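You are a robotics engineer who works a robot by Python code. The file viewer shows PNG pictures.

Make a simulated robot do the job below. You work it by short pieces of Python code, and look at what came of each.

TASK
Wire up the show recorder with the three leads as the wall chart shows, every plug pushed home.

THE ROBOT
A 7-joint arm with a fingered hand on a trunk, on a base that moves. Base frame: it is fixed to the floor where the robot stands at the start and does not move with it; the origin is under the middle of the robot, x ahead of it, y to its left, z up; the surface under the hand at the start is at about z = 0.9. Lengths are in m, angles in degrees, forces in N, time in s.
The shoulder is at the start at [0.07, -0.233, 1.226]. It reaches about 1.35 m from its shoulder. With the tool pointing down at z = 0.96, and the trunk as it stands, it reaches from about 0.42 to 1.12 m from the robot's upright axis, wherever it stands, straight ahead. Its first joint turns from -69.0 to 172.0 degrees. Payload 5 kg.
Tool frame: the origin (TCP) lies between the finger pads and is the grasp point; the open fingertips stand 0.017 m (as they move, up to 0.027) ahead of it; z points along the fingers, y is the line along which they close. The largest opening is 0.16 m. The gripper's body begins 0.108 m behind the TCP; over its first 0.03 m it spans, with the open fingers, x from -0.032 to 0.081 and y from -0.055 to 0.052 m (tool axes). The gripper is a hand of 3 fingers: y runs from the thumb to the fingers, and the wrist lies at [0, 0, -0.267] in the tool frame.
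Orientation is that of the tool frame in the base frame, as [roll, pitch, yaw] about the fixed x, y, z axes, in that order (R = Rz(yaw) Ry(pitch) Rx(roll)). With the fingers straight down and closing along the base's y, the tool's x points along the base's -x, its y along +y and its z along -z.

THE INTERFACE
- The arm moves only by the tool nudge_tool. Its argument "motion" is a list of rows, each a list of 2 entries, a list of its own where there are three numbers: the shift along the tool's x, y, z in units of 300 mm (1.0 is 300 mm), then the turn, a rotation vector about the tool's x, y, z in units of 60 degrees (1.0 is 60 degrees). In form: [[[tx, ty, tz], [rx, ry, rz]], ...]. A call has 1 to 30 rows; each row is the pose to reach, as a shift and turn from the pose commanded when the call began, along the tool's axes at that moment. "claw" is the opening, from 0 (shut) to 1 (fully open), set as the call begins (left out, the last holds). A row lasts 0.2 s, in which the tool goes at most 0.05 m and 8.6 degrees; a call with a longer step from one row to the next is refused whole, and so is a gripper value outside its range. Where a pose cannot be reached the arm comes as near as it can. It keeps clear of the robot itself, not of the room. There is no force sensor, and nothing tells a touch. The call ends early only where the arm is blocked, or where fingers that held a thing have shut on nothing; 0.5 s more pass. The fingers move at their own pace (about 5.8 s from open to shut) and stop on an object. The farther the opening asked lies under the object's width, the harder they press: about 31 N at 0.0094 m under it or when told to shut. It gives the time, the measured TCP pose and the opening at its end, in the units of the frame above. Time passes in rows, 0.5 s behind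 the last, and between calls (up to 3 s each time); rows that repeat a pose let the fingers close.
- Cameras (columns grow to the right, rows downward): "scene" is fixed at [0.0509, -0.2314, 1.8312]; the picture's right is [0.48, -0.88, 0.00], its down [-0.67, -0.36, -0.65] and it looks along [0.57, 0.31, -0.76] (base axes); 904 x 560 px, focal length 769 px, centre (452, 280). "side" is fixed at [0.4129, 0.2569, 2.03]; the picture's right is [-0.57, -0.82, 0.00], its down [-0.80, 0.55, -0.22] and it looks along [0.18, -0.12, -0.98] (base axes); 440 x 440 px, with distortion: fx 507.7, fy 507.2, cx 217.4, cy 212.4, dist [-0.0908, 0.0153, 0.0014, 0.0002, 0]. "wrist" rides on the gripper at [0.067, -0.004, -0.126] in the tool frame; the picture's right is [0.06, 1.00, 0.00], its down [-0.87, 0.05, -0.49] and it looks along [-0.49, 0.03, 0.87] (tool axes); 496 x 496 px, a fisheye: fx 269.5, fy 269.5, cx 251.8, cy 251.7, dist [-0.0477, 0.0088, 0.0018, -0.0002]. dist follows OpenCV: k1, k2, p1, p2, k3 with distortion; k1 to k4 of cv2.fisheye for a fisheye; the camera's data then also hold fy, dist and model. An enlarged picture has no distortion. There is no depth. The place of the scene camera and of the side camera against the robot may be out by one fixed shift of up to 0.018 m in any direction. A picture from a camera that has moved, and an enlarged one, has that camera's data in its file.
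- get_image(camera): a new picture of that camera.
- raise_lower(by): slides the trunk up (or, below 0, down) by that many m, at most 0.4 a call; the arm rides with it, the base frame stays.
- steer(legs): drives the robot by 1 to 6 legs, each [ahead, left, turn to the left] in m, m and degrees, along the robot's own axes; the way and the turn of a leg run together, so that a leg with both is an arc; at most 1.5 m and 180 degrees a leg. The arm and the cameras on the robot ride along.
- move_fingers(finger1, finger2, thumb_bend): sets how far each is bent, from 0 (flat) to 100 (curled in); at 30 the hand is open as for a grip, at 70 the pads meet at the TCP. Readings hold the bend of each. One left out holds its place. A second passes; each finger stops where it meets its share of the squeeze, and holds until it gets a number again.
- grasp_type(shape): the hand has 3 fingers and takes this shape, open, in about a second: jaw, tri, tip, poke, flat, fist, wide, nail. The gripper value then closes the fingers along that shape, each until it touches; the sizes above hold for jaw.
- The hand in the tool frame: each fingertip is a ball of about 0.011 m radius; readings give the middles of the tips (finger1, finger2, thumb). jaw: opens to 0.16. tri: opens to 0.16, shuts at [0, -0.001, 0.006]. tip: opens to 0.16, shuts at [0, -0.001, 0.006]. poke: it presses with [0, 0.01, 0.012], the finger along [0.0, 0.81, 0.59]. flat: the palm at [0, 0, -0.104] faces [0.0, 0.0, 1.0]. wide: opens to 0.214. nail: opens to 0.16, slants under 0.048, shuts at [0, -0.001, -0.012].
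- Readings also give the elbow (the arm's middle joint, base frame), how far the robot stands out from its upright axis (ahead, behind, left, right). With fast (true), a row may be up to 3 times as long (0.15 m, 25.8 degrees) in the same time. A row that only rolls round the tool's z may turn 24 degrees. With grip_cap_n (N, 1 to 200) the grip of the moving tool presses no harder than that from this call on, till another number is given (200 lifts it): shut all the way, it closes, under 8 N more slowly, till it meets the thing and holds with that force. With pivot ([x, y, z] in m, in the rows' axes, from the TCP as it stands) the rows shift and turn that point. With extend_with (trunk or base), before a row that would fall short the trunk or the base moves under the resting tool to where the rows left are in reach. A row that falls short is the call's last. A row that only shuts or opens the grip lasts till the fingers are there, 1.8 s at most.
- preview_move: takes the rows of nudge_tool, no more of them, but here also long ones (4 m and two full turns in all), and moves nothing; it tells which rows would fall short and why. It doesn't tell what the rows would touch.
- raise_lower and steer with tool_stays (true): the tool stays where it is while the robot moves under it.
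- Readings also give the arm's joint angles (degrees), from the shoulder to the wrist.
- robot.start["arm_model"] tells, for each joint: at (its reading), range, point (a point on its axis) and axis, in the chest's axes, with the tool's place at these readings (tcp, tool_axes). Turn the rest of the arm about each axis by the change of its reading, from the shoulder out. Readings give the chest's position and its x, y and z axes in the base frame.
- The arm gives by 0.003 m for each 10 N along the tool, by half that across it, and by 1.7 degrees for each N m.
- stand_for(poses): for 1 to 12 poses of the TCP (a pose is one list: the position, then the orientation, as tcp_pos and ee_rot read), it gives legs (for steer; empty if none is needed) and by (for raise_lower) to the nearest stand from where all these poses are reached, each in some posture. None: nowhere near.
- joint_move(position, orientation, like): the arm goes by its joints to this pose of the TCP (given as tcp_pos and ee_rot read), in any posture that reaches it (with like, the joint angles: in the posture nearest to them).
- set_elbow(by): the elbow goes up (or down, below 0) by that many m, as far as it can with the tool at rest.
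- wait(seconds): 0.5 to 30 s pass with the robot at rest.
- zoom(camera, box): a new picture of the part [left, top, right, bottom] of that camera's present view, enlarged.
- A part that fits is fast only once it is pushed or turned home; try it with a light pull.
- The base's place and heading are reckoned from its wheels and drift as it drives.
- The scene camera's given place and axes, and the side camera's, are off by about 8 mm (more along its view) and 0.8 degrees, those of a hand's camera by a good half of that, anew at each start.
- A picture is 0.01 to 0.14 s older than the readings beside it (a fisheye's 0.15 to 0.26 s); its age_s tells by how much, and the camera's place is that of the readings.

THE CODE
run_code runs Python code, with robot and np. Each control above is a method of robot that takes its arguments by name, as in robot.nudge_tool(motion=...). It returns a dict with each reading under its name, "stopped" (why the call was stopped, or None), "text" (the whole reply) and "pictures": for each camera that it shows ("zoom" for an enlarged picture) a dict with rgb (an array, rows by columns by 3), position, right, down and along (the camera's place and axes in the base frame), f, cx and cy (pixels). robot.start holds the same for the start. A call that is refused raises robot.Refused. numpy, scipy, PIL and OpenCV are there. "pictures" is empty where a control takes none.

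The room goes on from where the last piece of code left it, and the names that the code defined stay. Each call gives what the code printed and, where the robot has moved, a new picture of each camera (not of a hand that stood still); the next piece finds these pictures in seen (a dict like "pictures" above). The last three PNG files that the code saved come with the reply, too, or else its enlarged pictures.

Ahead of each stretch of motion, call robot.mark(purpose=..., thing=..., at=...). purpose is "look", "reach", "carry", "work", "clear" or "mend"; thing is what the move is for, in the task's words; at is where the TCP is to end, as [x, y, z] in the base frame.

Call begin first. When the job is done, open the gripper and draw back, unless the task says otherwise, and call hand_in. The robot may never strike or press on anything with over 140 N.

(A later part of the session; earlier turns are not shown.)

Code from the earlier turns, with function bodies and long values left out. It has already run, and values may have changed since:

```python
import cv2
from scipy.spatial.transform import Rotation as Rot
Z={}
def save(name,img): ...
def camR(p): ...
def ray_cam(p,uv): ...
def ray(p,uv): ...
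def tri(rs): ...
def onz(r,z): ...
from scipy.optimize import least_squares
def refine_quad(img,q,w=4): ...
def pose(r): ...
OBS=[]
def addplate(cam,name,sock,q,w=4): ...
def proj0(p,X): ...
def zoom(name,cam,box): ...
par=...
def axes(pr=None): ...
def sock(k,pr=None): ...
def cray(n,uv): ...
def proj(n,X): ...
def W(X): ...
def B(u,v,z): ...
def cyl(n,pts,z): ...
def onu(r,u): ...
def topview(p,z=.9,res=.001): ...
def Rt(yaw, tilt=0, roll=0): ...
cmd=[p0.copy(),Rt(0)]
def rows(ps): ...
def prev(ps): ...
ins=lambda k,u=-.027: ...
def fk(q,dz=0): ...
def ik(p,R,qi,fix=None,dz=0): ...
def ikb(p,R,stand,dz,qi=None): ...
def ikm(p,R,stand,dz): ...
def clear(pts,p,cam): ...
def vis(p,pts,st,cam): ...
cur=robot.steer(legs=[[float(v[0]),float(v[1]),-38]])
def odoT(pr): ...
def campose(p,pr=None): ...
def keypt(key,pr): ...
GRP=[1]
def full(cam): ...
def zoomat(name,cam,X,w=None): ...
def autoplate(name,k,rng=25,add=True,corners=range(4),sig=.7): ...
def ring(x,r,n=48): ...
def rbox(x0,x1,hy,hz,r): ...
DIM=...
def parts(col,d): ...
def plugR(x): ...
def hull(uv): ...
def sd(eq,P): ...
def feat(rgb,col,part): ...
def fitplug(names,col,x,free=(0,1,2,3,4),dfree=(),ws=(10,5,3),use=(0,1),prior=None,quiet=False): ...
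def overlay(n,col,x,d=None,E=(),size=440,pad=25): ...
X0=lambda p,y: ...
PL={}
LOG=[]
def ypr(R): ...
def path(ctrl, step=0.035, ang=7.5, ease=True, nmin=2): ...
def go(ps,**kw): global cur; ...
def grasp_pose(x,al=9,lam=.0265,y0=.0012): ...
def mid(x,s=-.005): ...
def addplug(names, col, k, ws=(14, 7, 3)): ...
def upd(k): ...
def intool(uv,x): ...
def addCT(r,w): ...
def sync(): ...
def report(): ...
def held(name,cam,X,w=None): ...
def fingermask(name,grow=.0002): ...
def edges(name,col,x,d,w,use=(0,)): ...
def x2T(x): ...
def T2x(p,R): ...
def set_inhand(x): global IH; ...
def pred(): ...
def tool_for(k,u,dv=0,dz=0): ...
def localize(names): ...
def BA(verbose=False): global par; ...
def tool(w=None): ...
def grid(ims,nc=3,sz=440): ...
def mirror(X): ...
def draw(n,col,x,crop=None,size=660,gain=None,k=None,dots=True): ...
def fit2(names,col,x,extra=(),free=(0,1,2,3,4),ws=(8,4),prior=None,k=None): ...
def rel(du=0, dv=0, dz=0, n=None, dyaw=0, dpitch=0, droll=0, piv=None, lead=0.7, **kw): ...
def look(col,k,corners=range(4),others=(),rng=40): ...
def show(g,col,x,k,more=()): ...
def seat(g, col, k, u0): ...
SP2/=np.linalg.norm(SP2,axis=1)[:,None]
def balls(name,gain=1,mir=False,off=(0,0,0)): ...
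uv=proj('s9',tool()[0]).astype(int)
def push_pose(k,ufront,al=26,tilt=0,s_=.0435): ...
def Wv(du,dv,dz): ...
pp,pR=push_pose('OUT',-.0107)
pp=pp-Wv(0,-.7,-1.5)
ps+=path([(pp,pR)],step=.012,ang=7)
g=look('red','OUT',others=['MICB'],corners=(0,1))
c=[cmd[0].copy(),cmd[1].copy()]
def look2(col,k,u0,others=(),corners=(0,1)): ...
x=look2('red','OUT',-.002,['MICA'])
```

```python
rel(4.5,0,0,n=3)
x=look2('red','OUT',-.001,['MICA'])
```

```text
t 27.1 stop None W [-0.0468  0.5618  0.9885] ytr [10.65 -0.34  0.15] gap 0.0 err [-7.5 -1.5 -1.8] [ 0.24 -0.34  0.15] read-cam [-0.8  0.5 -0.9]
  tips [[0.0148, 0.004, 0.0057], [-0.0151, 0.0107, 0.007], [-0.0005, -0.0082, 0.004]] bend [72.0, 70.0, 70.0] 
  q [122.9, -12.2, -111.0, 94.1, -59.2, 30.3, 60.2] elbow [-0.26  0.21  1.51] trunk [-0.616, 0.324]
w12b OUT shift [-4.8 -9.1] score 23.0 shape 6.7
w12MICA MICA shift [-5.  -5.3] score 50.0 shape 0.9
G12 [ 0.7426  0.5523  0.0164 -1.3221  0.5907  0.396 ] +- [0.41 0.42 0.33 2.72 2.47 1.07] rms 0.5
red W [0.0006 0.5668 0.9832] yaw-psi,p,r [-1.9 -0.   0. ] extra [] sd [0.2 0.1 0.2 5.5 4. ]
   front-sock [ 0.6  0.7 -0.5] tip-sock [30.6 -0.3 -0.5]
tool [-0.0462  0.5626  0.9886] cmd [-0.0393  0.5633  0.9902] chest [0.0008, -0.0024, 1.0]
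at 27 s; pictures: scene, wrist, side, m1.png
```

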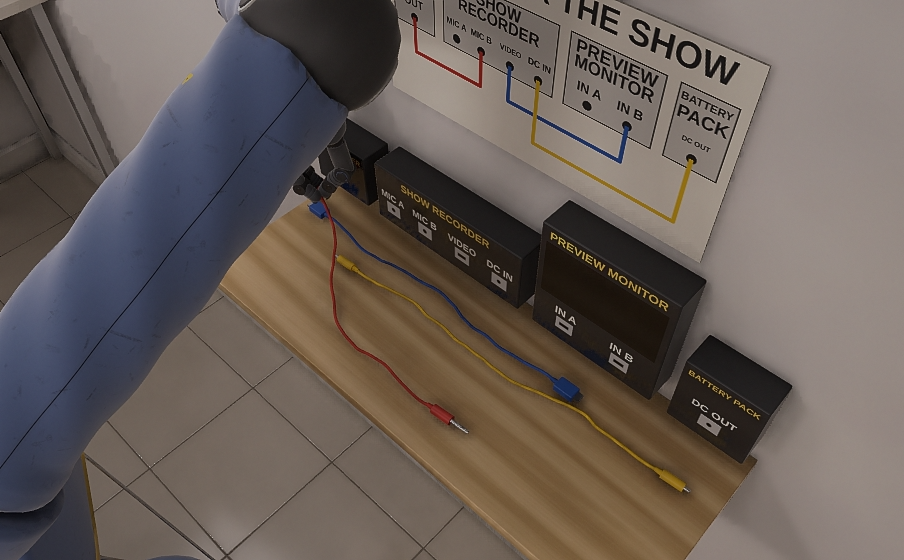

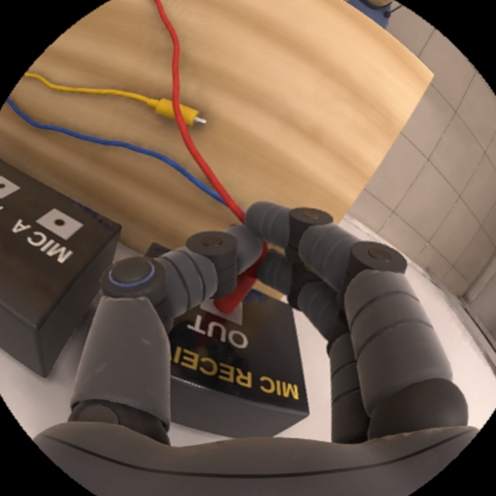

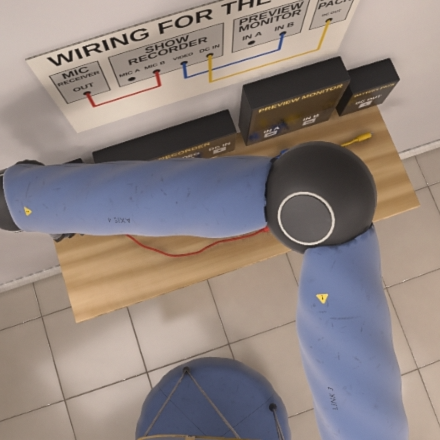

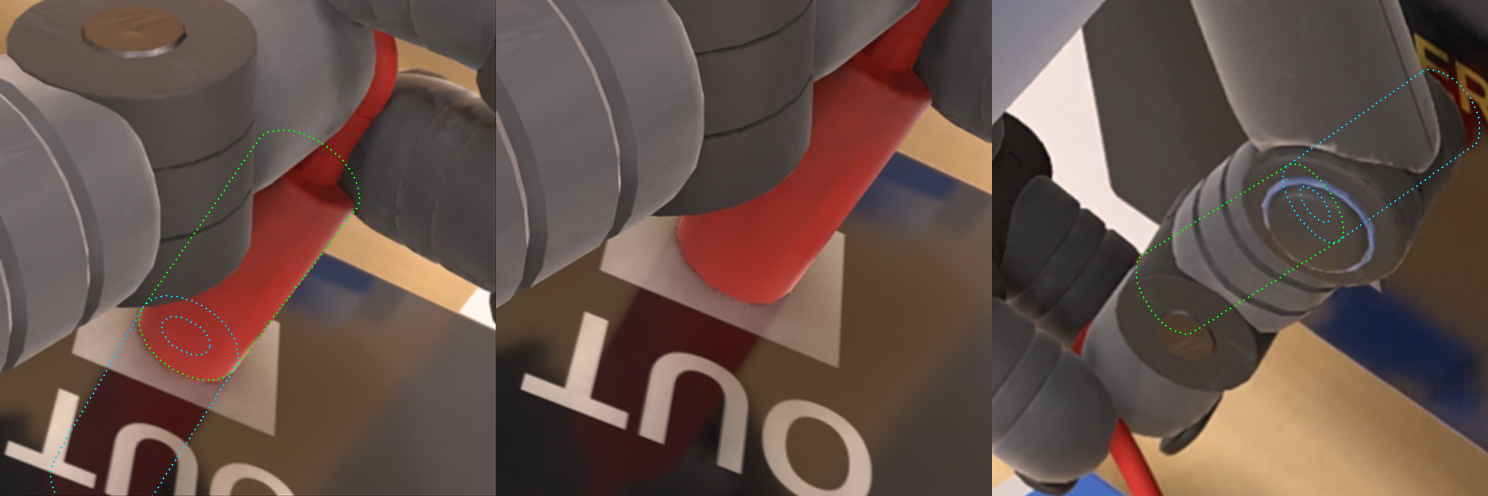

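```python
rel(-8,0,0,n=4)
x=look2('red','OUT',0,['MICA'])
```

```text
t 28.2 stop None W [-0.048   0.5619  0.9886] ytr [10.34  0.06  0.04] gap 0.0 err [-0.7 -1.4 -1.6] [-0.08  0.06  0.04] read-cam [-0.4  0.6 -0.1]
  tips [[0.0148, 0.004, 0.0057], [-0.0151, 0.0091, 0.0071], [-0.0005, -0.0082, 0.004]] bend [72.0, 70.0, 70.0] 
  q [123.5, -12.1, -111.1, 95.1, -58.3, 29.9, 61.5] elbow [-0.26  0.21  1.51] trunk [-0.616, 0.324]
w13b OUT shift [-5.2 -7.1] score 25.0 shape 5.1
w13MICA MICA shift [-8.7 -6.9] score 50.0 shape 2.0
G13 [ 1.3608  0.6737 -0.6264 -0.203   0.3904 -0.6518] +- [0.38 0.39 0.32 2.51 2.34 1.01] rms 0.37
red W [0.0005 0.5668 0.9832] yaw-psi,p,r [-1.9 -0.   0. ] extra [] sd [0.2 0.1 0.2 5.5 4. ]
   front-sock [ 0.5  0.7 -0.5] tip-sock [30.5 -0.4 -0.5]
tool [-0.0469  0.5629  0.988 ] cmd [-0.0473  0.5633  0.9902] chest [0.0027, -0.0028, 1.0]
at 28 s; pictures: scene, wrist, side, m1.png
```

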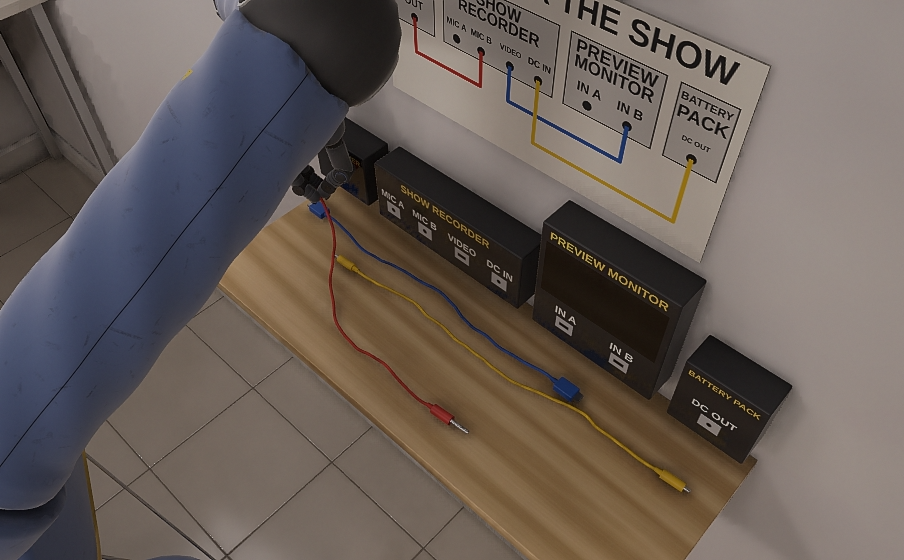

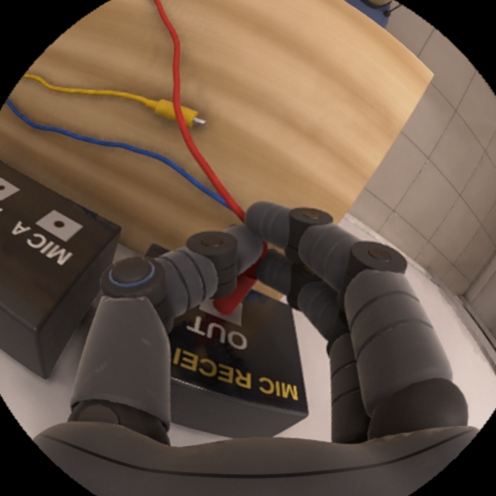

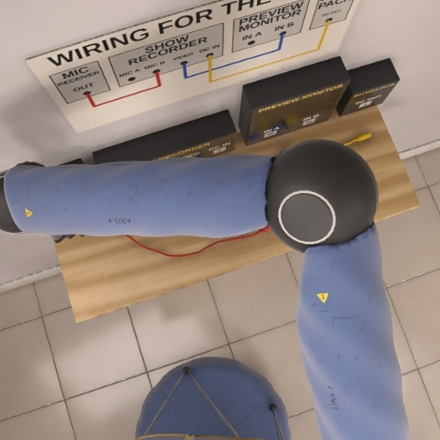

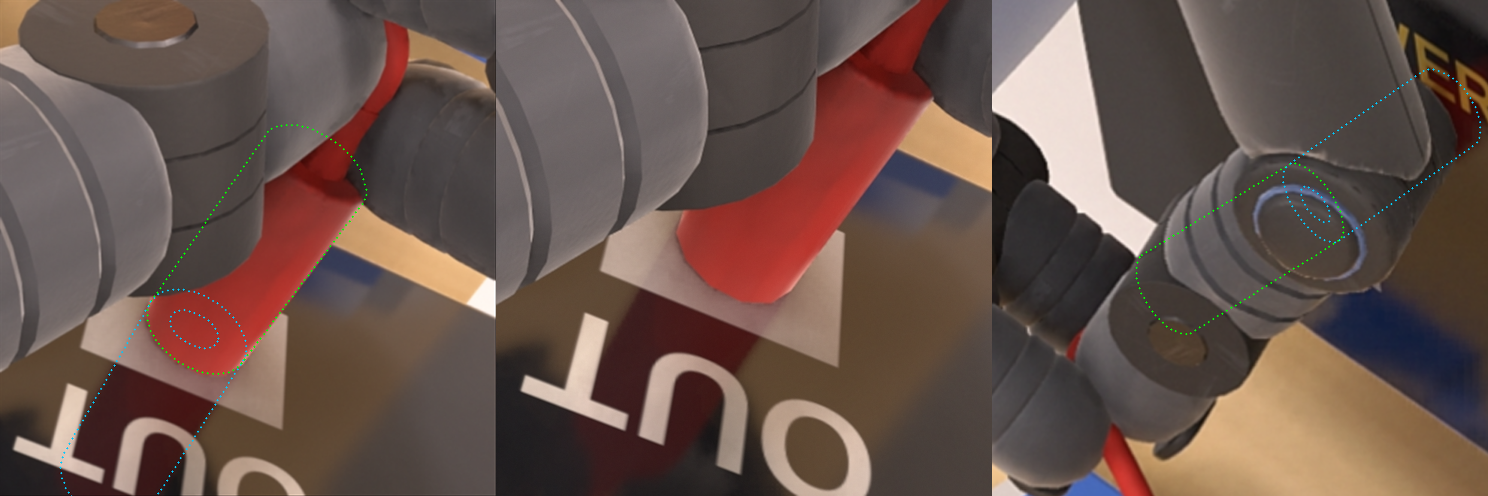

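```python
rel(-2.5,0,0,n=2)
x=look2('red','OUT',0,['MICA'])
sc=full('scene'); X=onz(cray(sc,(453,420)),.907); X2=onz(cray(sc,(436,409)),.907); dd=X-X2
zoomat('s14','scene',X)
PL['rR'],d,i=fitplug(['s14'],'red',np.r_[X,np.arctan2(dd[1],dd[0]),0,0],free=(0,1,3),ws=(16,8,3),use=(0,))
save('m2.png',i[0]); save('m3.png',topview(sc,.903))
for k in PL: print(k,W(PL[k][:3]))
```

```text
t 28.8 stop None W [-0.0484  0.5618  0.9891] ytr [10.23  0.09  0.01] gap 0.0 err [ 1.4 -1.5 -1.1] [-0.19  0.09  0.01] read-cam [-0.4  0.5 -0.2]
  tips [[0.0148, 0.004, 0.0057], [-0.0151, 0.0091, 0.0071], [-0.0005, -0.0082, 0.004]] bend [72.0, 70.0, 70.0] 
  q [123.5, -12.0, -111.0, 95.3, -58.4, 29.8, 61.7] elbow [-0.26  0.21  1.52] trunk [-0.616, 0.324]
w14b OUT shift [-7.1 -2.5] score 24.0 shape 1.9
w14MICA MICA shift [-11.2  -3.8] score 50.0 shape 2.4
G14 [ 1.048   0.9314 -1.0245 -0.2929 -0.1311  0.8781] +- [0.38 0.39 0.32 2.51 2.35 1.  ] rms 0.36
red W [0.0006 0.5668 0.9832] yaw-psi,p,r [-1.8 -0.   0. ] extra [] sd [0.2 0.1 0.2 5.2 4. ]
   front-sock [ 0.6  0.7 -0.5] tip-sock [30.5 -0.3 -0.5]
tool [-0.0476  0.563   0.9881] cmd [-0.0498  0.5633  0.9902] chest [0.0033, -0.003, 1.0]
red front [0.515  0.0139 0.907 ] W [-0.1809  0.1517  0.907 ] ypr [-100.9    0.     0. ] dims [0.0074 0.0325 0.0031 0.03  ] med 0.02 n 118
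rL [-0.1877  0.4364  0.9076]
rR [-0.1809  0.1517  0.907 ]
yR [-0.0489 -0.1319  0.905 ]
yL [-0.0849  0.4897  0.9049]
bR [-0.0329  0.0531  0.9044]
bL [-0.033   0.6155  0.9046]
at 29 s; pictures: scene, wrist, side, m1.png, m2.png, m3.png
```

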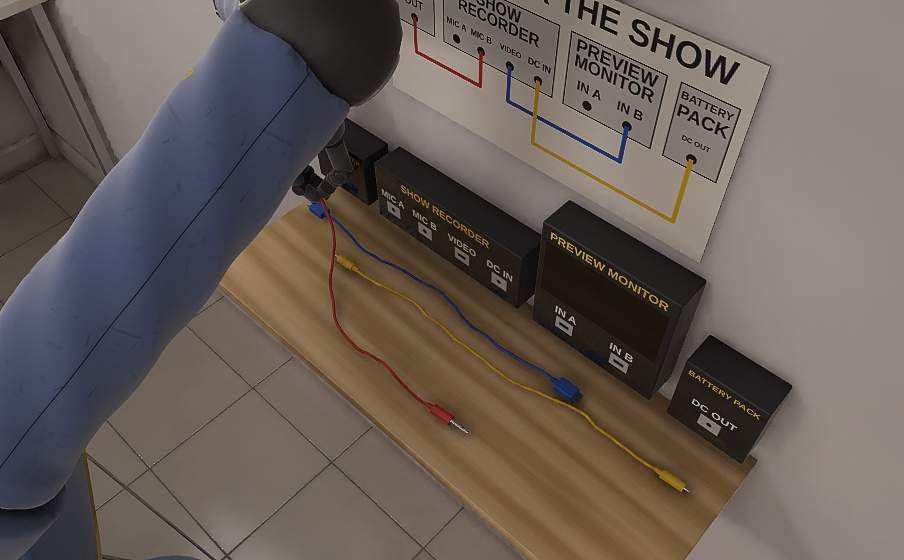

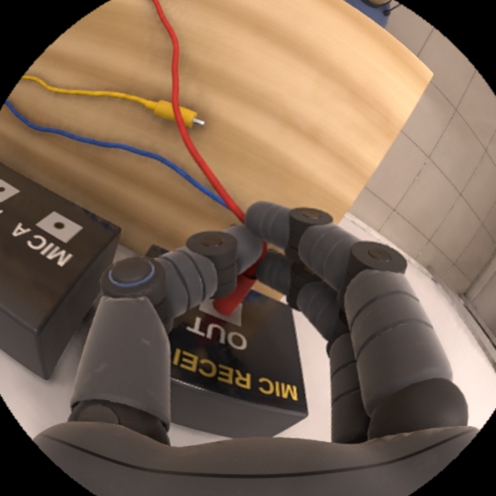

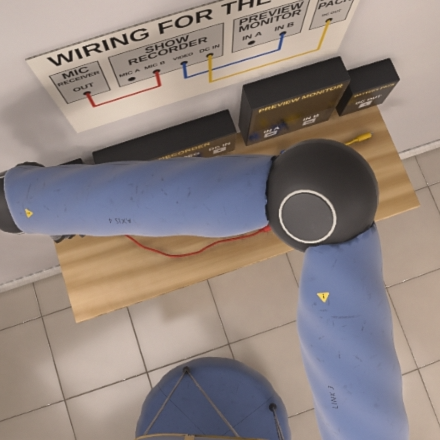

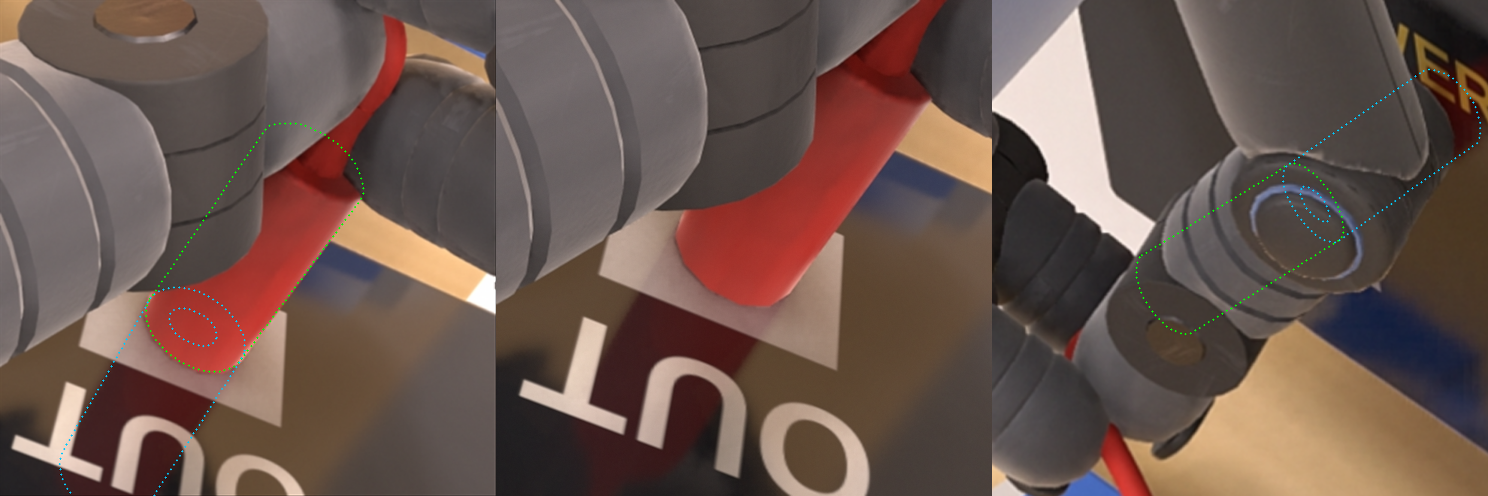

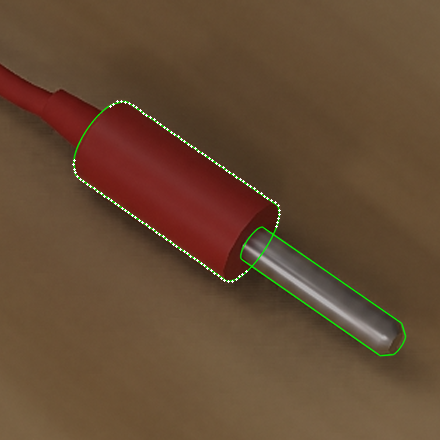

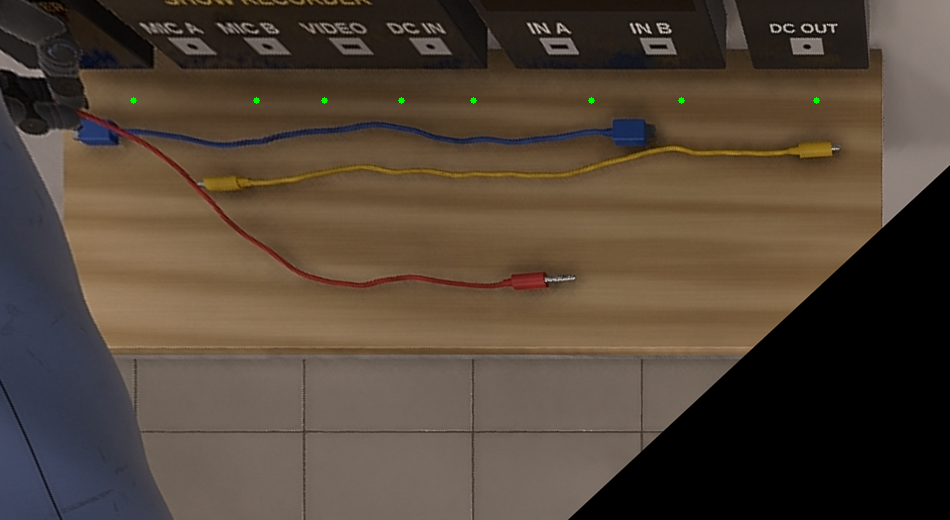

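```python
OBS[:]=[o for o in OBS if Z[o[1]].get('grp',0) not in range(8,15)]
for k in range(8,15): par.pop('G%d'%k,None)
def fl(p): return [float(round(a,4)) for a in p]
def release(thing,gap=.025):
    c=[cmd[0].copy(),cmd[1].copy()]
    ps=[(c[0]+Wv(a,0,b),c[1]) for a,b in((1,0),(1,.3),(0,1),(-1,4),(-3,12),(-7,26))]
    robot.mark(purpose='clear',thing=thing,at=fl(ps[-1][0])); go(ps,claw=gap/.16)
release('red plug in OUT')
gp,gR=grasp_pose(PL['rR'],7,.0275,.001); hp=np.r_[gp[:2],.945]
ps=path([(B(-.13,.53,1.07),Rt(0)),(np.r_[gp[:2],1.03],Rt(-85)),(hp,gR)],step=.04,ang=8); print(len(ps),prev(ps))
robot.mark(purpose='reach',thing='red lead, other plug',at=fl(np.r_[gp[:2],.917]))
go(ps)
def see(k,col,free=(0,1,2,3)):
    g='w%dp'%GRP[0]; held(g,'wrist',mid(PL[k],-.012),100)
    x,d,i=fitplug([g],col,PL[k],free=(0,1,3),ws=(30,16,8),use=(0,),quiet=True)
    x,d,i=fitplug([g],col,x,free=free,ws=(8,4,3),use=(0,)); p,R=tool(); print('tool',W(p),'front in tool',R.T@(x[:3]-p),'alpha',(ypr(R)[0]-np.degrees(x[3])).round(1)); save('m1.png',grid(i+[Z[g]['rgb']])); return x
x=see('rR','red')
```

```text
t 31.1 stop None W [-0.0576  0.5638  1.0143] ytr [10.07  0.17  0.06] gap 0.026 err [-0.8  0.5 -2. ] [-0.34  0.17  0.06] read-cam [-0.2 -0.6  0.7]
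  tips [[0.0149, 0.022, 0.0064], [-0.0144, 0.0233, 0.0055], [-0.0005, -0.0246, 0.0041]] bend [64.0, 64.0, 63.0] 
  q [125.0, -11.2, -109.3, 96.0, -59.6, 31.2, 62.0] elbow [-0.27  0.21  1.53] trunk [-0.616, 0.324]
17 every row is in reach
fingertips at the last pose, as now bent (base frame): [[0.541, 0.055, 0.938], [0.539, 0.025, 0.938], [0.492, 0.044, 0.939]]
t 35.7 stop None W [-0.1854  0.1783  0.9428] ytr [-94.09  -0.06  -0.17] gap 0.026 err [-1.2 -0.6 -2.2] [-0.15 -0.06 -0.17] read-cam [-0.7  1.3  0.7]
  tips [[0.0149, 0.022, 0.0064], [-0.0144, 0.0233, 0.0055], [-0.0005, -0.0246, 0.0041]] bend [64.0, 64.0, 63.0] 
  q [117.3, 29.5, -113.8, 124.3, -69.0, 14.2, 148.9] elbow [-0.41 -0.16  1.45] trunk [-0.616, 0.324]
red front [0.5183 0.0152 0.9057] W [-0.1781  0.1538  0.9057] ypr [-100.1    0.     0. ] dims [0.0074 0.0325 0.0031 0.03  ] med 0.03 n 134
tool [-0.1854  0.1783  0.9428] front in tool [-0.0255  0.0023  0.0371] alpha 6.0
at 36 s; pictures: scene, wrist, side, m1.png
```

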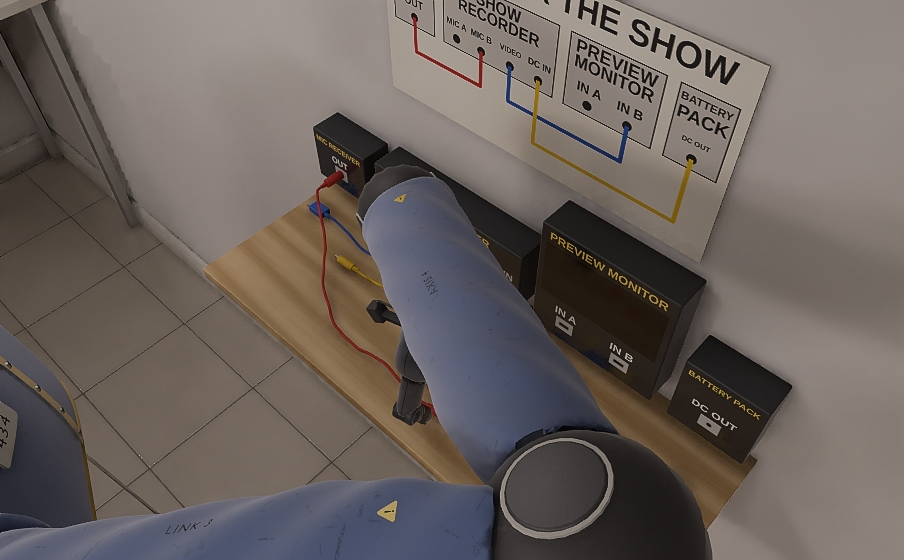

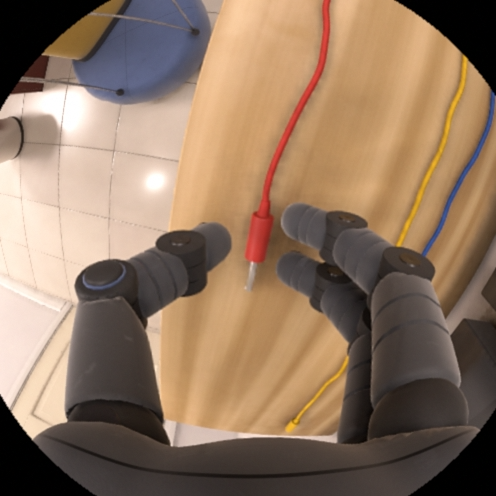

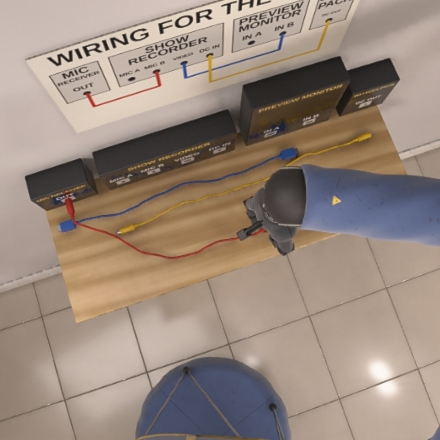

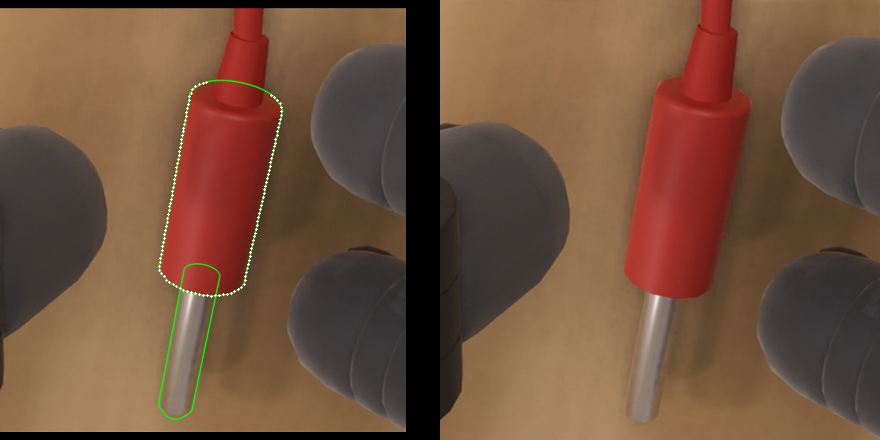

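```python
def to_grasp(x,al,lam,y0,zt):
    gp,gR=grasp_pose(x,al,lam,y0); gp[2]=x[2]+zt; p,R=tool()
    return cmd[0]+gp-p,Rt(ypr(cmd[1])[0]+ypr(gR)[0]-ypr(R)[0])
PL['rR']=x; go(path([to_grasp(x,7,.0275,.001,.0098)],step=.015))
x=see('rR','red'); tg=to_grasp(x,7,.0275,.001,.0088); print((W(tg[0])-W(cmd[0]))*1000)
assert np.linalg.norm(tg[0]-cmd[0])<.004
go([(tg[0],cmd[1])]*5,claw=0,grip_cap_n=16)
PL['rR']=x; x=see('rR','red'); set_inhand(x)
```

```text
t 36.9 stop None W [-0.1826  0.1821  0.9182] ytr [-93.45  -0.01  -0.29] gap 0.0265 err [-2.1  0.5  0.5] [-0.47 -0.01 -0.29] read-cam [ 0.2 -0.5  1.1]
  tips [[0.0149, 0.022, 0.0064], [-0.0144, 0.0233, 0.0055], [-0.0005, -0.0246, 0.0041]] bend [64.0, 64.0, 63.0] 
  q [115.1, 28.8, -114.5, 123.7, -68.5, 11.8, 148.1] elbow [-0.4  -0.15  1.43] trunk [-0.616, 0.324]
red front [0.5181 0.0168 0.9034] W [-0.1788  0.1554  0.9034] ypr [-100.3    0.     0. ] dims [0.0074 0.0325 0.0031 0.03  ] med 0.01 n 135
tool [-0.1826  0.1821  0.9182] front in tool [-0.0269 -0.0018  0.0149] alpha 6.8
[ 0.2873  0.4994 -6.0496]
Traceback (most recent call last):
  File "code43", line 7, in <module>
    assert np.linalg.norm(tg[0]-cmd[0])<.004
           ^^^^^^^^^^^^^^^^^^^^^^^^^^^^^^^^^
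AssertionError
at 37 s; pictures: scene, wrist, side, m1.png
```

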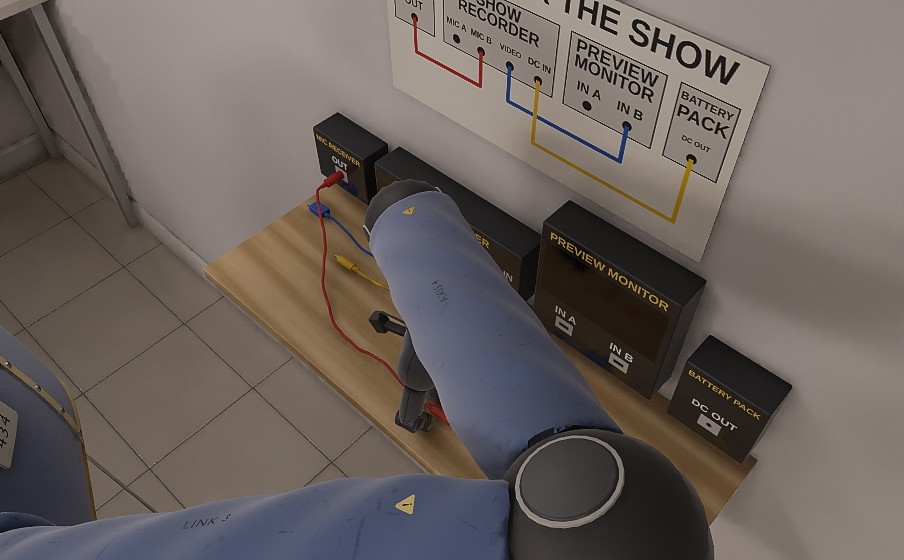

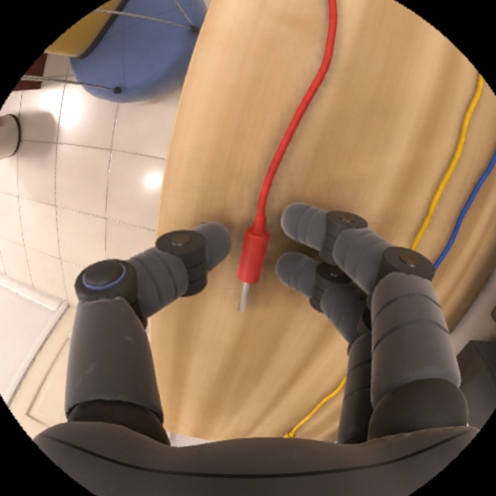

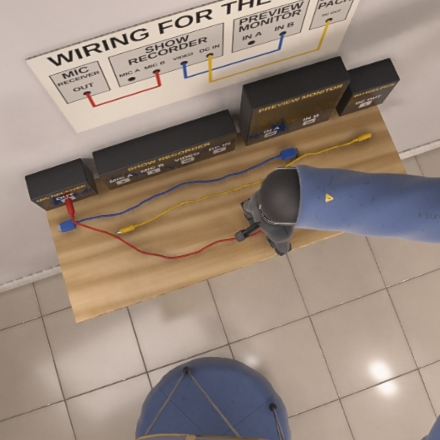

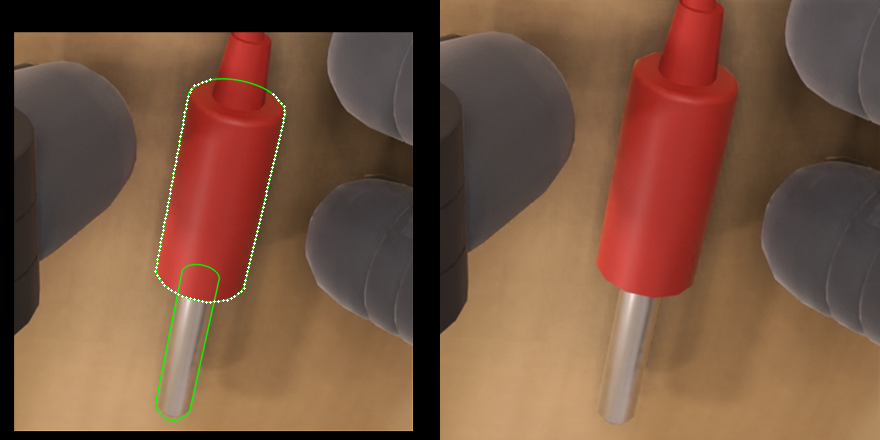

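```python
g='w%dp'%GRP[0]; E=edges(g,'red',x,DIM['red'],6)
V,eq=hull(proj(g,x[:3]+parts('red',DIM['red'])[0]@plugR(x).T)); print(sd(eq,E[0][1]).round(1))
held('s17','scene',mid(x,-.016)); held('d17','side',mid(x,-.016))
im=Z[g]['rgb'].copy()
for q in E[0][1]: im[int(round(q[1])),int(round(q[0]))]=255
save('m1.png',grid([im[30:370,110:450],draw(g,'red',x,(110,30,340))],2,800)); save('m2.png',balls('s17',1.6));save('m3.png',balls('d17'))
```

```text
[ 0.  -0.   0.   0.   0.  -0.  -0.  -0.  -0.   0.2  0.2 -0.   0.  -0.   0.   0.  -0.  -0.  -0.  -0.   0.   0.  -0.2 -0.   0.  -0.2  0.   0.  -0.   0.   0.
 -0.   0.  -0.   0.  -0.3 -0.   0.   0.2 -0.3  0.  -0.2 -0.8 -1.5 -0.3  1.   0.5 -0.2 -0.2 -0.   0.  -0.2  0.2  1.   0.8 -1.  -1.  -0.5 -0.2 -0.2  0.   0.
  0.   0.   0.  -0.2  0.   0.   0.   0.   0.   0.   0.   0.   0.   0.   0.   0.   0.   0.   0.   0.  -0.2  0.   0.   0.   0.   0.   0.   0.   0.   0.   0.
  0.3  0.3  0.  -0.2  0.   0.   0.8  0.5 -0.2  0.   0.8  0.8  0.  -0.2 -0.   0.2  0.5 -0.3 -0.5 -0.8 -0.5  0.   0.2  0.  -0.3 -0.3  0.3  1.   0.3 -0.2 -0.
  1. ]
at 37 s; pictures: m1.png, m2.png, m3.png
```

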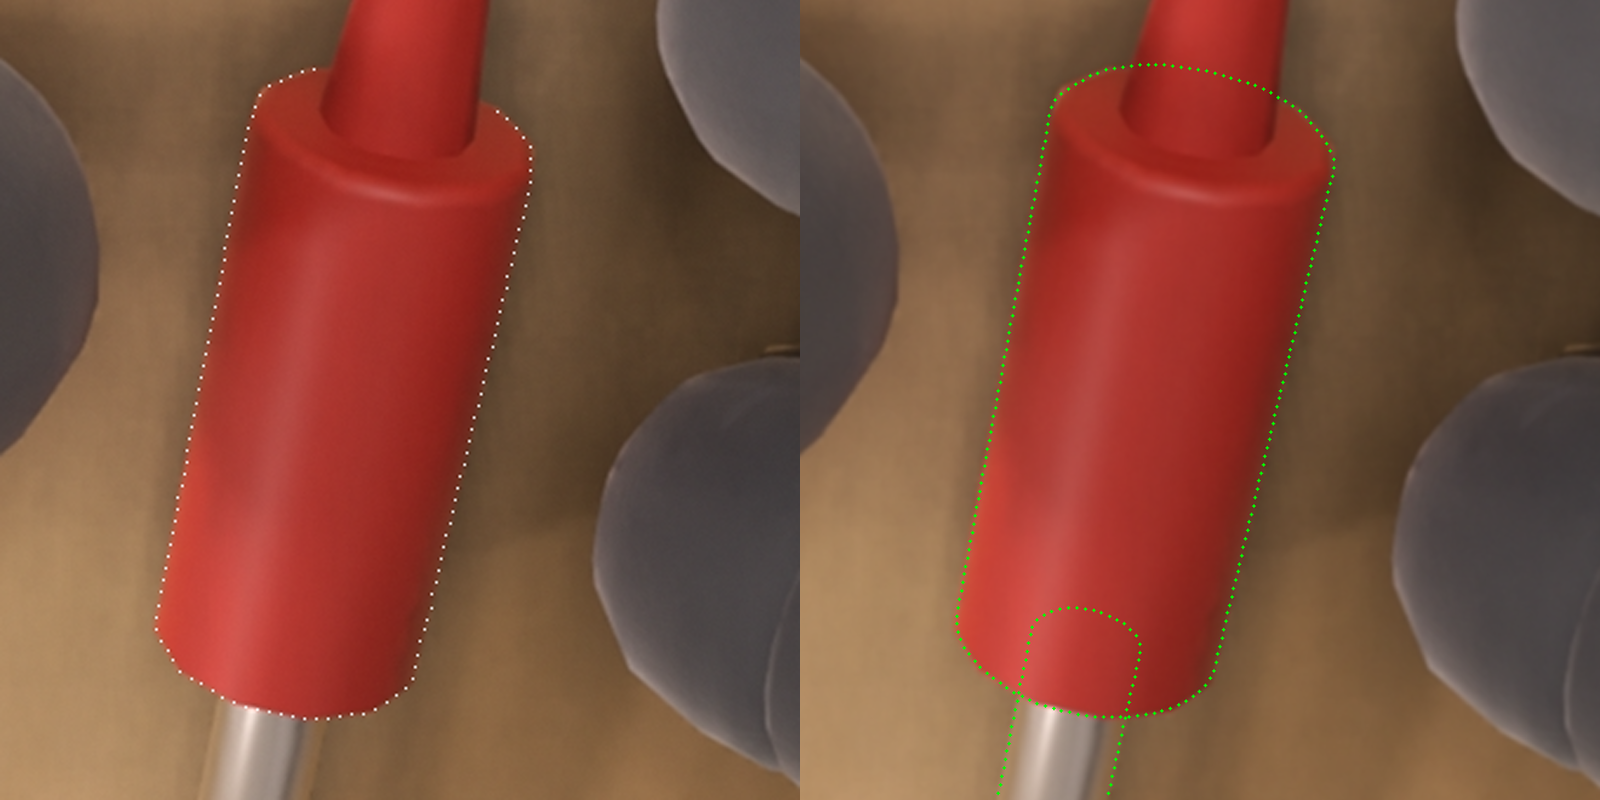

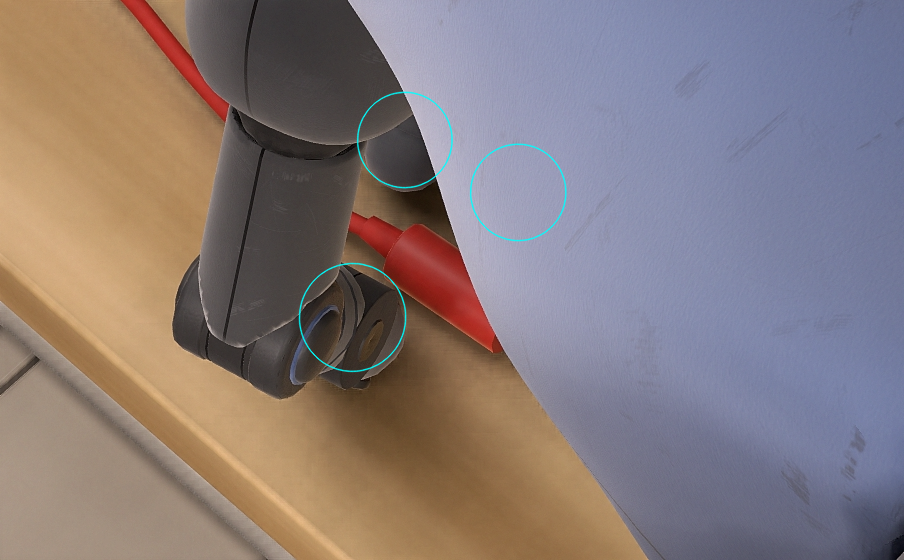

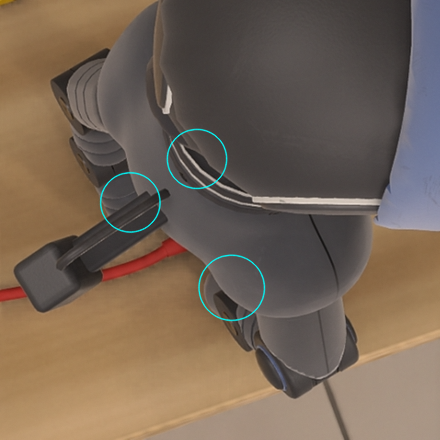

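```python
def parts(col,d):
    if col=='blue': return [rbox(-d[1],0,d[0],d[4],.0015),rbox(0,d[3],d[2],d[5],.0007),np.vstack([ring(-d[1],.004),ring(-d[1]-.011,.003)])]
    r=lambda a,b:ring(a,b,12)
    return [np.vstack([r(0,d[0]),r(-d[1]+.001,d[0]),r(-d[1],d[0]-.001)]),np.vstack([r(0,d[2]),r(d[3]-.0018,d[2]),r(d[3],d[2]-.0013)]),np.vstack([r(-d[1],.0045),r(-d[1]-.011,.003)])]
DIM['red'][:]=[.0075,.0325,.003175,.030]; DIM['yellow'][:]=[.0065,.0325,.00275,.0095]
def fitroll(names,col,x,free=(0,1,2,3,5),extra=(),prior=None,dfree=(),w=4):
    d0=DIM[col].copy(); E={n:edges(n,col,x,d0,w)[0][1] for n in names}; free=list(free); dfree=list(dfree); out=[]
    for r0 in(0,7.5,15,22.5):
        xx=x.copy(); xx[5]=np.radians(r0); d=d0.copy()
        def res(y):
            xx[free]=y[:len(free)]; d[dfree]=y[len(free):]; R=plugR(xx); pp=parts(col,d)
            r=[sd(hull(proj(n,xx[:3]+pp[0]@R.T))[1],E[n]) for n in names if len(E[n])]
            if prior is not None: r.append(((xx-prior[0])/prior[1])[:5])
            for n,part,mir,pts,sg in extra:
                X=xx[:3]+pp[part]@R.T; r.append(sd(hull(proj(n,mirror(X) if mir else X))[1],np.array(pts,float))/sg)
            return np.concatenate(r)
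        so=least_squares(res,np.r_[xx[free],d[dfree]],loss='soft_l1',f_scale=.5,x_scale=.001); res(so.x); out.append((so.cost,xx.copy(),d.copy(),len(so.fun)))
    c,xx,d,n=min(out,key=lambda a:a[0]); print(names,'cost',np.round([o[0] for o in out],1),n,'W',W(xx[:3]),'ypr',np.degrees(xx[3:]).round(1),d); return xx
for n,xx in [('w2rl',PL['rL']),('w3rl',PL['rL']),('w16p',PL['rR']),('w17p',x)]:
    xx=fitplug([n],'red',xx,free=(0,1,3),ws=(10,5),use=(0,),quiet=True)[0]
    a=fitroll([n],'red',xx); fitroll([n],'red',xx,dfree=(1,));fitroll([n],'red',xx,free=range(6))
print(W(tool()[0]))
```

```text
['w2rl'] cost [1.3 5.7 5.7 6.6] 124 W [-0.1871  0.4364  0.9065] ypr [79.9  0.  -3.9] [0.0075 0.0325 0.0032 0.03  ]
['w2rl'] cost [1.2 1.2 1.2 1.2] 124 W [-0.187   0.4361  0.9071] ypr [79.9  0.  -4.7] [0.0075 0.0324 0.0032 0.03  ]
['w2rl'] cost [1.3 5.6 5.6 1.3] 124 W [-0.1871  0.4364  0.9065] ypr [79.9 -0.1 26.1] [0.0075 0.0325 0.0032 0.03  ]
['w3rl'] cost [1.6 1.6 4.3 1.6] 124 W [-0.187   0.4362  0.9072] ypr [80.   0.  24.1] [0.0075 0.0325 0.0032 0.03  ]
['w3rl'] cost [1.5 1.5 1.6 1.6] 124 W [-0.1871  0.4365  0.9069] ypr [80.   0.  -4.1] [0.0075 0.0326 0.0032 0.03  ]
['w3rl'] cost [1.4 1.4 4.3 1.6] 124 W [-0.1871  0.4364  0.907 ] ypr [79.9  0.8 -3.9] [0.0075 0.0325 0.0032 0.03  ]
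['w16p'] cost [4.6 3.6 3.6 5.1] 125 W [-0.1781  0.1537  0.9051] ypr [-100.2    0.    16.5] [0.0075 0.0325 0.0032 0.03  ]
['w16p'] cost [1.5 1.5 1.5 1.5] 125 W [-0.1782  0.1543  0.9062] ypr [-100.1    0.    -8.9] [0.0075 0.0322 0.0032 0.03  ]
['w16p'] cost [4.7 3.5 3.5 3.5] 125 W [-0.1781  0.1535  0.905 ] ypr [-100.2    0.7   16. ] [0.0075 0.0325 0.0032 0.03  ]
['w17p'] cost [5.4 5.3 5.3 4.9] 125 W [-0.1787  0.1554  0.9031] ypr [-100.3    0.    21. ] [0.0075 0.0325 0.0032 0.03  ]
['w17p'] cost [2.1 2.1 2.1 2.1] 125 W [-0.1788  0.1558  0.9036] ypr [-100.3    0.    21.1] [0.0075 0.0322 0.0032 0.03  ]
['w17p'] cost [5.4 5.3 5.3 3.4] 125 W [-0.1788  0.1555  0.9031] ypr [-100.2   -1.    20.9] [0.0075 0.0325 0.0032 0.03  ]
[-0.1826  0.1821  0.9182]
at 37 s; pictures: none, as the robot has not moved
```

```python
DIM['red'][1]=.0323
def see(k,col,free=(0,1,2,3,5),x=None,sfx='p'):
    g='w%d'%GRP[0]+sfx; x=PL[k] if x is None else x; held(g,'wrist',mid(x,-.012),100)
    x,d,i=fitplug([g],col,x,free=(0,1,3),ws=(30,16,8),use=(0,),quiet=True)
    x,d,i=fitplug([g],col,x,free=(0,1,2,3),ws=(8,4),use=(0,),quiet=col!='blue')
    if col!='blue': x=fitroll([g],col,x,free=free)
    p,R=tool(); print('age',Z[g]['age_s'],'tool',W(p),'front in tool',R.T@(x[:3]-p),'alpha',(ypr(R)[0]-np.degrees(x[3])).round(1)); save('m1.png',grid([draw(g,col,x),Z[g]['rgb']],2,496)); return x
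x=see('rR','red',sfx='q')
r=robot.get_image(camera='wrist'); print(r['text'])
held('w17f','wrist',tool()[0],130); save('m2.png',balls('w17f',1.3))
```

```text
['w17q'] cost [1.8 1.8 4.6 1.8] 124 W [-0.1788  0.1557  0.9034] ypr [-100.3    0.    21.3] [0.0075 0.0323 0.0032 0.03  ]
age 0.248 tool [-0.1826  0.1821  0.9182] front in tool [-0.0266 -0.0018  0.0148] alpha 6.8
taken
at 37 s; pictures: m1.png, m2.png
```

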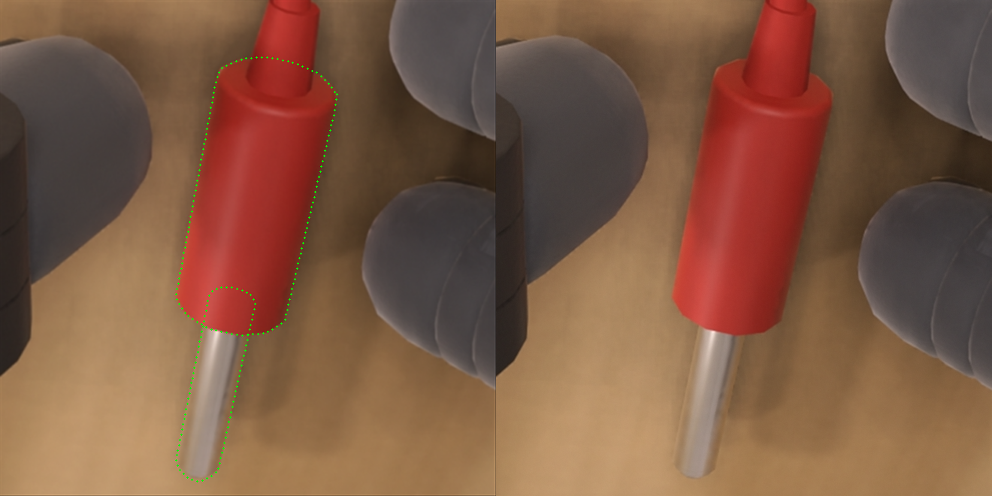

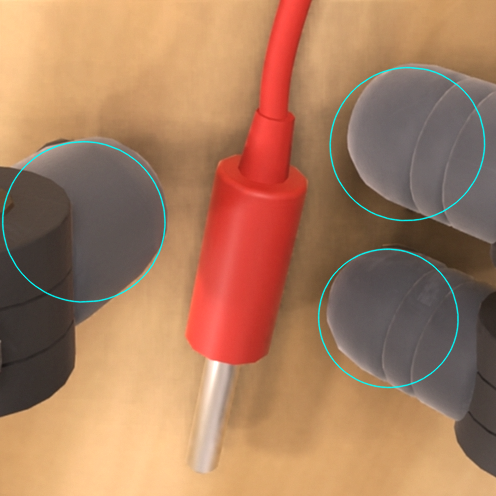

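```python
for r in LOG[-2:]: print(fk(np.array(r['joint angles']))[0],r['tcp_pos'],r['chest position'],r['chest axes'][2])
zoomat('w17y','wrist',mid(PL['yR'],-.016)); i=addplug(['w17y'],'yellow','yR',(25,12,5))
PLr=fitplug(['s14'],'red',np.r_[X,np.arctan2(dd[1],dd[0]),0,0],free=(0,1,3),ws=(16,8,3),use=(0,))[0]
par['FrR']=mid(PLr,-.016); OBS.append(('wrist','w17q',proj('w17q',mid(x,-.016)),('free','rR'),1/Z['w17q']['f']))
localize([]); print(W(tool()[0]),ypr(tool()[1]))
OBS[:]=[o for o in OBS if Z[o[1]].get('grp',0)!=17]; par.pop('FrR')
save('m1.png',grid(i+[balls('s17',1.6)[50:450,150:550]],2,500))
```

```text
[ 0.6057 -0.0806  0.9458] [0.5176, 0.0421, 0.9435] [0.0873, 0.4752, 1.2259] [0.0015, -0.0051, 1.0]
[ 0.6085 -0.0776  0.9209] [0.5216, 0.043, 0.9193] [0.0873, 0.4753, 1.226] [0.0015, -0.0051, 1.0]
w17y yR d mm [-1.1 10.7  0. ] yaw -101.4
red front [0.5151 0.0141 0.907 ] W [-0.181   0.1519  0.907 ] ypr [-100.9    0.     0. ] dims [0.0075 0.0323 0.0032 0.03  ] med 0.48 n 118
G17 [-2.8622 -3.8027  1.7082 -1.782  -0.2992 -0.8572] +- [0.45 0.39 1.51 3.18 2.7  1.78] rms 0.1
[-0.1843  0.1774  0.9201] [-93.4175   0.0953  -0.3181]
at 37 s; pictures: m1.png
```

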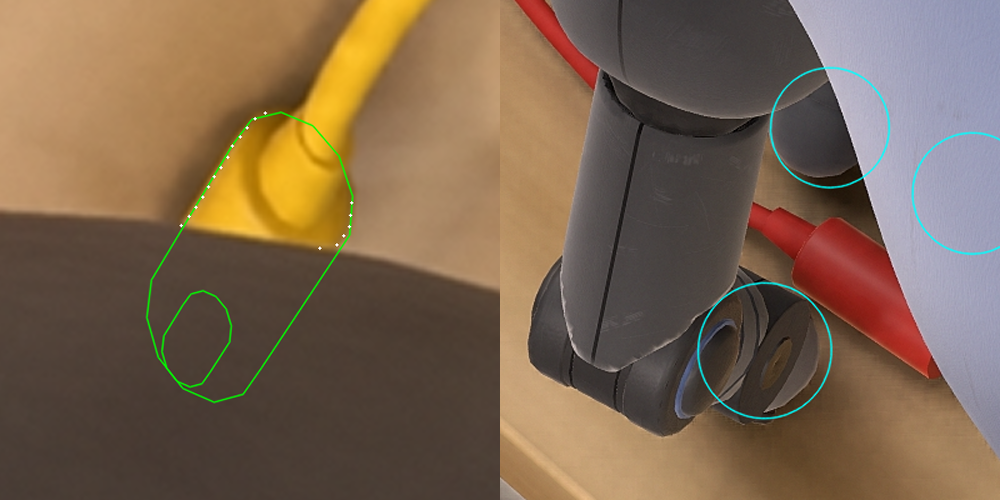

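```python
par['G17'][:]=0
tg=to_grasp(x,7,.0275,.001,.0093); go(path([tg],step=.004,ease=False),claw=.021/.16)
PL['rR']=x; x=see('rR','red'); tg=to_grasp(x,7,.0275,.001,.0088); print((W(tg[0])-W(cmd[0]))*1000,cur['chest axes'][2])
assert np.linalg.norm(tg[0]-cmd[0])<.0025
go([(tg[0],cmd[1])]*4,claw=0,grip_cap_n=16)
PL['rR']=x; x=see('rR','red',free=range(6)); set_inhand(x); print(cur['chest axes'][2])
```

```text
t 37.8 stop None W [-0.1798  0.1838  0.9147] ytr [-93.    -0.03  -0.08] gap 0.0199 err [0.5 1.4 2.5] [-0.19 -0.03 -0.08] read-cam [-2.2 -0.3  1.1]
  tips [[0.0149, 0.015, 0.0043], [-0.014, 0.016, 0.004], [-0.0007, -0.0142, 0.0016]] bend [69.0, 68.0, 66.0] 
  q [114.7, 28.7, -114.5, 123.6, -68.4, 11.3, 147.7] elbow [-0.4  -0.15  1.43] trunk [-0.616, 0.324]
['w18p'] cost [10.5  2.6  2.6  2.6] 73 W [-0.1756  0.1551  0.9065] ypr [-102.9    0.    15.1] [0.0075 0.0323 0.0032 0.03  ]
age 0.234 tool [-0.1798  0.1838  0.9147] front in tool [-0.0288 -0.0022  0.0082] alpha 9.9
[ 1.8513 -1.325   0.6303] [0.0012, -0.0046, 1.0]
t 39.1 stop None W [-0.1798  0.1829  0.9168] ytr [-93.01  -0.16  -0.  ] gap 0.0163 err [-1.5  1.8  4. ] [-0.19 -0.16 -0.  ] read-cam [ 0.3  0.3 -0.1]
  tips [[0.015, 0.0135, 0.0041], [-0.0152, 0.015, 0.0041], [0.0, -0.014, 0.0021]] bend [69.0, 69.0, 67.0] 
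  q [115.3, 28.5, -115.1, 123.4, -67.6, 11.6, 147.6] elbow [-0.4  -0.15  1.43] trunk [-0.616, 0.324]
['w19p'] cost [4.6 4.6 4.6 4.6] 69 W [-0.1765  0.1538  0.9071] ypr [-103.4    1.2   13.5] [0.0075 0.0323 0.0032 0.03  ]
age 0.238 tool [-0.1798  0.1829  0.9168] front in tool [-0.0292 -0.0031  0.0097] alpha 10.4
in hand [-0.0292 -0.0031  0.0097] [-10.4   1.4  13.5]
[0.0009, -0.0044, 1.0]
at 39 s; pictures: scene, wrist, side, m1.png
```

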